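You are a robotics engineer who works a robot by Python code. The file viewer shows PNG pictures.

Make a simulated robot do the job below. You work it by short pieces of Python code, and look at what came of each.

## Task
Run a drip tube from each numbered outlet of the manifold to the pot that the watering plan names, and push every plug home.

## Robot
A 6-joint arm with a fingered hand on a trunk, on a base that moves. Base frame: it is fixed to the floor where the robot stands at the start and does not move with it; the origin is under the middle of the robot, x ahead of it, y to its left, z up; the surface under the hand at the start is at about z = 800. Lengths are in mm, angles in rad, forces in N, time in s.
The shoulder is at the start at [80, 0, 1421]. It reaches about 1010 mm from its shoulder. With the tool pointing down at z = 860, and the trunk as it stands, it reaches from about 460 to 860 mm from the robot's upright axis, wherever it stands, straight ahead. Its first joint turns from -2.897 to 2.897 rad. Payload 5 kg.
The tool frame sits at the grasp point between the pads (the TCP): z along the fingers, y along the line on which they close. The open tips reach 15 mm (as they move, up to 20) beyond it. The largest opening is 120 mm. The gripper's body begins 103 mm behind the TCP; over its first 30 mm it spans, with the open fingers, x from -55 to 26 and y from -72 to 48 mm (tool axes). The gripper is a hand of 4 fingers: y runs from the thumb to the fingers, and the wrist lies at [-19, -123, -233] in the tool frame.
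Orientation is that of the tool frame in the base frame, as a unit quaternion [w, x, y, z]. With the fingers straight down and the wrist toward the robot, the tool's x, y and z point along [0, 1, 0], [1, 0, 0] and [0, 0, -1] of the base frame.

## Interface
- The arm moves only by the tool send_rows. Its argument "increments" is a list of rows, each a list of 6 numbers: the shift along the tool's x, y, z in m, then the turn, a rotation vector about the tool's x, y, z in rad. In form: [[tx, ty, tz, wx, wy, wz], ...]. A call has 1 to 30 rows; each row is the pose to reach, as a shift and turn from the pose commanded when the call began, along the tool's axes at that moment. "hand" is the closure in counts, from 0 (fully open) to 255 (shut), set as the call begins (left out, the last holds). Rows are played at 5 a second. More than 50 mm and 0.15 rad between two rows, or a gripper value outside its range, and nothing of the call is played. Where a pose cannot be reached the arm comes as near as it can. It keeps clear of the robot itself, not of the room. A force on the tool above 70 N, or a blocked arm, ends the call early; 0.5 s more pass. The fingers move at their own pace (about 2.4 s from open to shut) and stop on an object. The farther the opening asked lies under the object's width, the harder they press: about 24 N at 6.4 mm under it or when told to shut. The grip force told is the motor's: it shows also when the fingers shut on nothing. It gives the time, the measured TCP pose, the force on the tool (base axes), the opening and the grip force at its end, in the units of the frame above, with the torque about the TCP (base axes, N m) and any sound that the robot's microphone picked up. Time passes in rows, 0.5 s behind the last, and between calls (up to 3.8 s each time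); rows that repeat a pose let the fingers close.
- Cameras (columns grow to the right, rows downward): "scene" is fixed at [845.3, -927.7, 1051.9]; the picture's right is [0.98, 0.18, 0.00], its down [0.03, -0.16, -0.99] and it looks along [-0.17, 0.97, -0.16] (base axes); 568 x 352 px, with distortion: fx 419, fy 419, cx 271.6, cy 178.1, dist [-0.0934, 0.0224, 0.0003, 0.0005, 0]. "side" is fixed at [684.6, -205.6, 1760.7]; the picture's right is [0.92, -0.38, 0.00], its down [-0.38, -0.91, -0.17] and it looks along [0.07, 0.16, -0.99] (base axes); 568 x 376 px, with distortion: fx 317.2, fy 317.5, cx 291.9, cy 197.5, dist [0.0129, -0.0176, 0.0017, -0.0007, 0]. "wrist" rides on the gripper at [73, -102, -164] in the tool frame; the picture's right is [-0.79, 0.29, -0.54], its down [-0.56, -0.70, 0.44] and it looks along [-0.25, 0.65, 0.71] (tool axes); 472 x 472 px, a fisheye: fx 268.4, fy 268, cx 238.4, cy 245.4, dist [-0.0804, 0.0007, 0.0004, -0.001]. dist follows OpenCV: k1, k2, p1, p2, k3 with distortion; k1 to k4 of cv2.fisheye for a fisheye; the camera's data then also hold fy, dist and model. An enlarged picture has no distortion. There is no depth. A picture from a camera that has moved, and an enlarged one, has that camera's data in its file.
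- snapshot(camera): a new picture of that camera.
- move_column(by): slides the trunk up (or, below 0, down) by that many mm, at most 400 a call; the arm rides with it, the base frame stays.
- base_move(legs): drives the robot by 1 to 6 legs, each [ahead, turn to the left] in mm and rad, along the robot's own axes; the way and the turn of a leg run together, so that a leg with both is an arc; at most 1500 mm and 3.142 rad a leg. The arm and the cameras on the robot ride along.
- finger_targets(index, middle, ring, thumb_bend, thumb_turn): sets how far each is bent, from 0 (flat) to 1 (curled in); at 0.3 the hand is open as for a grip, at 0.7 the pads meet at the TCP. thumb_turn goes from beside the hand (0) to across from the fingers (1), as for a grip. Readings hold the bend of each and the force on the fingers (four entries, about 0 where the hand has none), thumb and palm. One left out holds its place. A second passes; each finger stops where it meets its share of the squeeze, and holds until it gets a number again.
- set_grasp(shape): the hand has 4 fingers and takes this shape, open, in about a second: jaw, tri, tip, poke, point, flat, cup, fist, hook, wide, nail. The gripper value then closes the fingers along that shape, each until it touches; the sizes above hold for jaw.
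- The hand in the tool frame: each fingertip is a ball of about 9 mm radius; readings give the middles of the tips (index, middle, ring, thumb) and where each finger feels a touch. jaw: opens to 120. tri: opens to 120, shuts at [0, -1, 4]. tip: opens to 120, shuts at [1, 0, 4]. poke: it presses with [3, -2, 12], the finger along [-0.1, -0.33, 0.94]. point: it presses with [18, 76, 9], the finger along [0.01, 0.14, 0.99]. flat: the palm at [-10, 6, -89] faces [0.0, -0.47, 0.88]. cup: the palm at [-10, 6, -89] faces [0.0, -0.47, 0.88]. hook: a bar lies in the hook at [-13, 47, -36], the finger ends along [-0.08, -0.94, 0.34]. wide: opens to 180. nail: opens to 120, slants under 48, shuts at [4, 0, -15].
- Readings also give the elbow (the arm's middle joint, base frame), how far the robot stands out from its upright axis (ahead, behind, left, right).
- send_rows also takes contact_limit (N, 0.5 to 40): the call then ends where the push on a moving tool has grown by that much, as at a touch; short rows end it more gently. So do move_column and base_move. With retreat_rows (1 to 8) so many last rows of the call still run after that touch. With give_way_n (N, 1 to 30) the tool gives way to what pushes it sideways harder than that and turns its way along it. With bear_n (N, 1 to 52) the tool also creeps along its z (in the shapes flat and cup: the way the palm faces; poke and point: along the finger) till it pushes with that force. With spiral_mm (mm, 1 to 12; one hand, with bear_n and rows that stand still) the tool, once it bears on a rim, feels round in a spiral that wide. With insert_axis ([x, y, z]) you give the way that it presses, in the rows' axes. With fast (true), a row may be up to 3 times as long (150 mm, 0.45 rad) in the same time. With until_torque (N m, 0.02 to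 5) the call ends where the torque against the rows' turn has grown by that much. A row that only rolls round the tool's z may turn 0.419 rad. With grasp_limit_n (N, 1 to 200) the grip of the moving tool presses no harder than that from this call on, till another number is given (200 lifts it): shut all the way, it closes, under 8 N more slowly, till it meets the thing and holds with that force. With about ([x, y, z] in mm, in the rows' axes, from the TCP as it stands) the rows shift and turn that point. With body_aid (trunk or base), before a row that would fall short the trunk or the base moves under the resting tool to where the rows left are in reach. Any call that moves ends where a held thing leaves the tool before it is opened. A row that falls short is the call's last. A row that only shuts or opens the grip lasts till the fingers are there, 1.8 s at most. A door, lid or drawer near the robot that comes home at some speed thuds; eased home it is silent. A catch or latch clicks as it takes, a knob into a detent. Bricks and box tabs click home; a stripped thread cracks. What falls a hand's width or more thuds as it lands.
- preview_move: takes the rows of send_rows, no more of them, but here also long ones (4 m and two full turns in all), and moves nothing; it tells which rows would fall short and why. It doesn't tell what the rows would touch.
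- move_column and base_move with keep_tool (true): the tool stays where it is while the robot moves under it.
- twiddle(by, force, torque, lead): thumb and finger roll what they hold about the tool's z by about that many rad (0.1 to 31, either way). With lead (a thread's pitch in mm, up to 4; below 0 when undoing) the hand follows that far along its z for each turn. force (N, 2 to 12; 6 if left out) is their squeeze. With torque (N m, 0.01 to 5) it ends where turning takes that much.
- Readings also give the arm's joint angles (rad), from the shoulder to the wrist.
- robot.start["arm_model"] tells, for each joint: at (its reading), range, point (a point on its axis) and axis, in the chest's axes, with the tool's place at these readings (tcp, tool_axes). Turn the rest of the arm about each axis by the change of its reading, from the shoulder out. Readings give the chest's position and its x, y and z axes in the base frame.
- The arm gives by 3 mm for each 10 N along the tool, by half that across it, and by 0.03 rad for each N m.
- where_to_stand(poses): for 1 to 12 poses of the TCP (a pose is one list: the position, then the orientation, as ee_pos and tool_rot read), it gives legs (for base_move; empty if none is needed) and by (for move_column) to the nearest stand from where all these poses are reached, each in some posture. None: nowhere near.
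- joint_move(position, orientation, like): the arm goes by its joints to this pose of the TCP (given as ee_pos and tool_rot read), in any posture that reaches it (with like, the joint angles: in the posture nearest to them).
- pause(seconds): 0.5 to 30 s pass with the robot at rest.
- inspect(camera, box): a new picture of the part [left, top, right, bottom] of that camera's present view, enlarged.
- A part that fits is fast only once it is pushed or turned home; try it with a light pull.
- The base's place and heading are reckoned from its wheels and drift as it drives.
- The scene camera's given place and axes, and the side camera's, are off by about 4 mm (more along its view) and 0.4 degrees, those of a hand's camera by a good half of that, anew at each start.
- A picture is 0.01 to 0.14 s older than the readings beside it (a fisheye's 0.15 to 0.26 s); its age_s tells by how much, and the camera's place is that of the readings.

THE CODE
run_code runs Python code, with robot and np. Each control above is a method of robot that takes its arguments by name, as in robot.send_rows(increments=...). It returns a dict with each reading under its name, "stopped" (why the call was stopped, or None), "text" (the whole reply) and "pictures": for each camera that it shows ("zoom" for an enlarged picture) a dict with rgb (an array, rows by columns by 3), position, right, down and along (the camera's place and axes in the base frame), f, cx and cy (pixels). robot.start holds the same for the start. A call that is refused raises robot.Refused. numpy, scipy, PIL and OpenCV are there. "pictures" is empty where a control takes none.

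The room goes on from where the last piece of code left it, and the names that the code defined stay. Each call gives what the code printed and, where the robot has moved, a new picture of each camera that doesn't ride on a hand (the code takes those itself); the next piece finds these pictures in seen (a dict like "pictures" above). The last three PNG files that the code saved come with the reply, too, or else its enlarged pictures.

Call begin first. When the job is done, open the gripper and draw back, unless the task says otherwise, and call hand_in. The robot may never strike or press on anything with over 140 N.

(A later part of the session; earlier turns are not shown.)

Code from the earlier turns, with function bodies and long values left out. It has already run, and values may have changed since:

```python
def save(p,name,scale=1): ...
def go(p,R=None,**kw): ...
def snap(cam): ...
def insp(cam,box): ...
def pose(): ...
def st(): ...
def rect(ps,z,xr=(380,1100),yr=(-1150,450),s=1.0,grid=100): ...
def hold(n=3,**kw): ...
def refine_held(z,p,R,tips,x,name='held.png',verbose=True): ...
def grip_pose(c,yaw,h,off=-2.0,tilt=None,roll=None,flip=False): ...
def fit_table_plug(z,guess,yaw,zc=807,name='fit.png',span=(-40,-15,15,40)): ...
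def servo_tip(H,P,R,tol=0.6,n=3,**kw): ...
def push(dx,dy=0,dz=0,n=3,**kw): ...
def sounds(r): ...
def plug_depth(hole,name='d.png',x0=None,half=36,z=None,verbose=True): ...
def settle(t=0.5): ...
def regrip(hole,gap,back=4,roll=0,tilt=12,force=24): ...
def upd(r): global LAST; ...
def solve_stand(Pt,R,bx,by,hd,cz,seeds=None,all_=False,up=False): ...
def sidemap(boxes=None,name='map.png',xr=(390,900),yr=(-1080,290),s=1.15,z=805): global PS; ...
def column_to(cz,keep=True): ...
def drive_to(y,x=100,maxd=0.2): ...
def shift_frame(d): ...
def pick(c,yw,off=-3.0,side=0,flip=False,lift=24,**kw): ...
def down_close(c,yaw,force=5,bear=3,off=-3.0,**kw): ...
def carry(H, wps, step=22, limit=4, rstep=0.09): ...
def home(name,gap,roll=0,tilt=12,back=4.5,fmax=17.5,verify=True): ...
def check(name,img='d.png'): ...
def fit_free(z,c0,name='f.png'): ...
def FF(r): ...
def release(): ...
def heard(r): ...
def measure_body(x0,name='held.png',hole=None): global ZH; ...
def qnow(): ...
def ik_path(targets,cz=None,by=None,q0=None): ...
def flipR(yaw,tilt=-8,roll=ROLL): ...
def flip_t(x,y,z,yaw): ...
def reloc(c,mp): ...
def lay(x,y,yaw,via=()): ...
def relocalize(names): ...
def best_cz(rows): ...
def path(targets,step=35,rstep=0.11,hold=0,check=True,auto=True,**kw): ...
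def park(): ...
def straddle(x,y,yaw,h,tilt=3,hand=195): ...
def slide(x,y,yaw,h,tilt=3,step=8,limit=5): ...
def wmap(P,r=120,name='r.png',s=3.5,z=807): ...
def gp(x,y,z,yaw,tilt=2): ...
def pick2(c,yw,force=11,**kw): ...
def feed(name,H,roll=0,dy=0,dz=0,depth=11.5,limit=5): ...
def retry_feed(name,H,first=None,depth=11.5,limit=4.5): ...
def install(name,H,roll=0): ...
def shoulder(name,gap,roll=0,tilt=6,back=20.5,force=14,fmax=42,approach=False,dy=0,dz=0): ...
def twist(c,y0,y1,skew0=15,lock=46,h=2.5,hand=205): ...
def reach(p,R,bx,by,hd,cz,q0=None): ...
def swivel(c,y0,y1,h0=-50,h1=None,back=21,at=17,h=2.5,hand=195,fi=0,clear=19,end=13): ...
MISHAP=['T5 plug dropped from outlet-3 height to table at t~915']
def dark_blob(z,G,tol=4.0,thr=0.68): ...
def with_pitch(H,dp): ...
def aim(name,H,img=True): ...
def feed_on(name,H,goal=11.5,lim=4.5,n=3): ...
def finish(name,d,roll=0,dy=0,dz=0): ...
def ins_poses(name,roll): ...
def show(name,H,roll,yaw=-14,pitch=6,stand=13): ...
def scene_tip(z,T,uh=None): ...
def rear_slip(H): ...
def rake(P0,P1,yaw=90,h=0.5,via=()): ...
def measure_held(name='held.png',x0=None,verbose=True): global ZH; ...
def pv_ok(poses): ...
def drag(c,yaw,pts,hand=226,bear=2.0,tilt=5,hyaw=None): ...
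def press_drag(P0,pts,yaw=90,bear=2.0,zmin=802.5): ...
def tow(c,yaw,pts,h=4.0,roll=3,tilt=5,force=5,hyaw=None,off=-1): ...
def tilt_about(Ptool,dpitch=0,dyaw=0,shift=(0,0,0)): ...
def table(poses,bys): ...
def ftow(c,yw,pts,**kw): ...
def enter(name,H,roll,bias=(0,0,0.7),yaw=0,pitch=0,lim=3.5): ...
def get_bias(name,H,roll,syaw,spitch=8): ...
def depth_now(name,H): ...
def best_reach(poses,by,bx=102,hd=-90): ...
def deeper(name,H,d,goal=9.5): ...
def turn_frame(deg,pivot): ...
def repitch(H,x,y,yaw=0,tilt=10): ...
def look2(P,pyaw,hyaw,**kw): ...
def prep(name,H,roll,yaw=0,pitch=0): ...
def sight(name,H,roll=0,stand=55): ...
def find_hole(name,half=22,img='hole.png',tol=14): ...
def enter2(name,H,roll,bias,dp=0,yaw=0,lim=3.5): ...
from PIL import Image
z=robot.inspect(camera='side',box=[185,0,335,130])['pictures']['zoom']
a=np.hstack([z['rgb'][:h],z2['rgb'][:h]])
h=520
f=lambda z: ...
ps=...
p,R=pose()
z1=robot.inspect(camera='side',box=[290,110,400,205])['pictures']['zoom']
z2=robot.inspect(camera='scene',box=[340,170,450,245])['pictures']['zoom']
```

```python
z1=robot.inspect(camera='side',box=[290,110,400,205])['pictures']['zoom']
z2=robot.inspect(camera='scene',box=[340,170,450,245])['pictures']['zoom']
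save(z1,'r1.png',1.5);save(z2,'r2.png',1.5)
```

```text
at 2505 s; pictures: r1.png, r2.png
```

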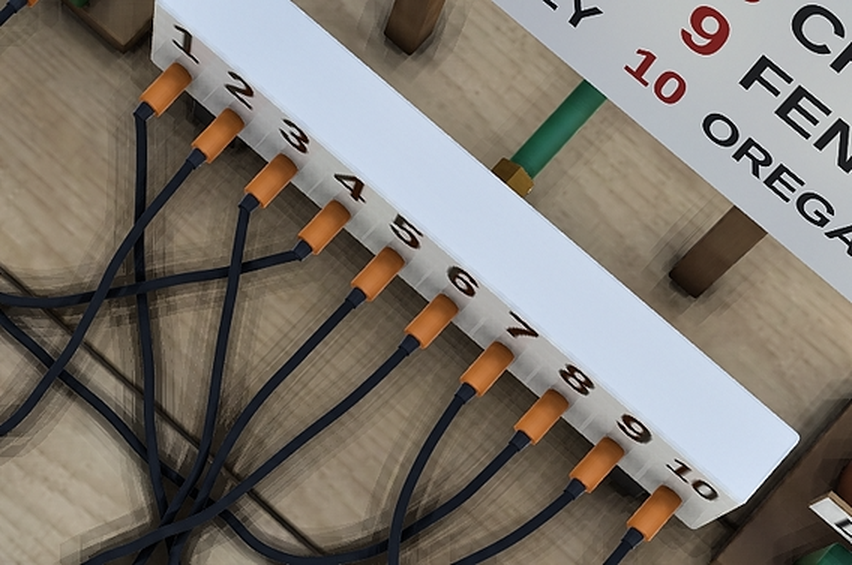

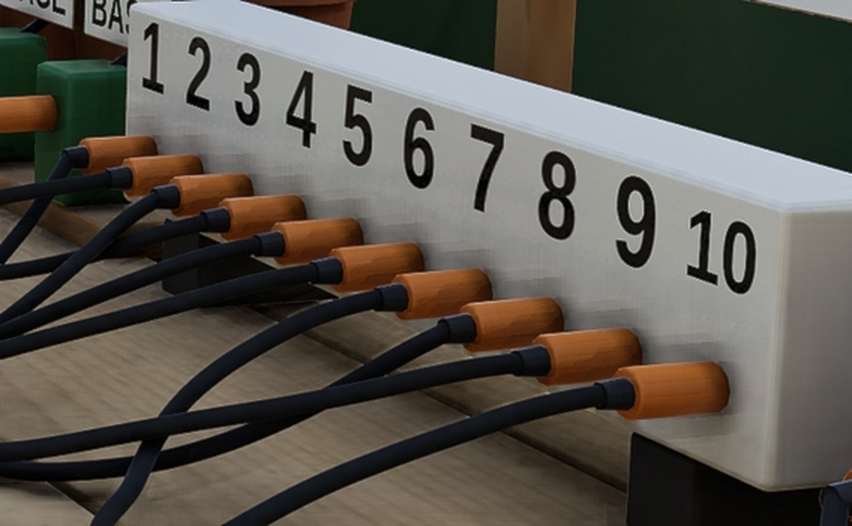

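Request:
hand_in()

```text
Handed in.
```

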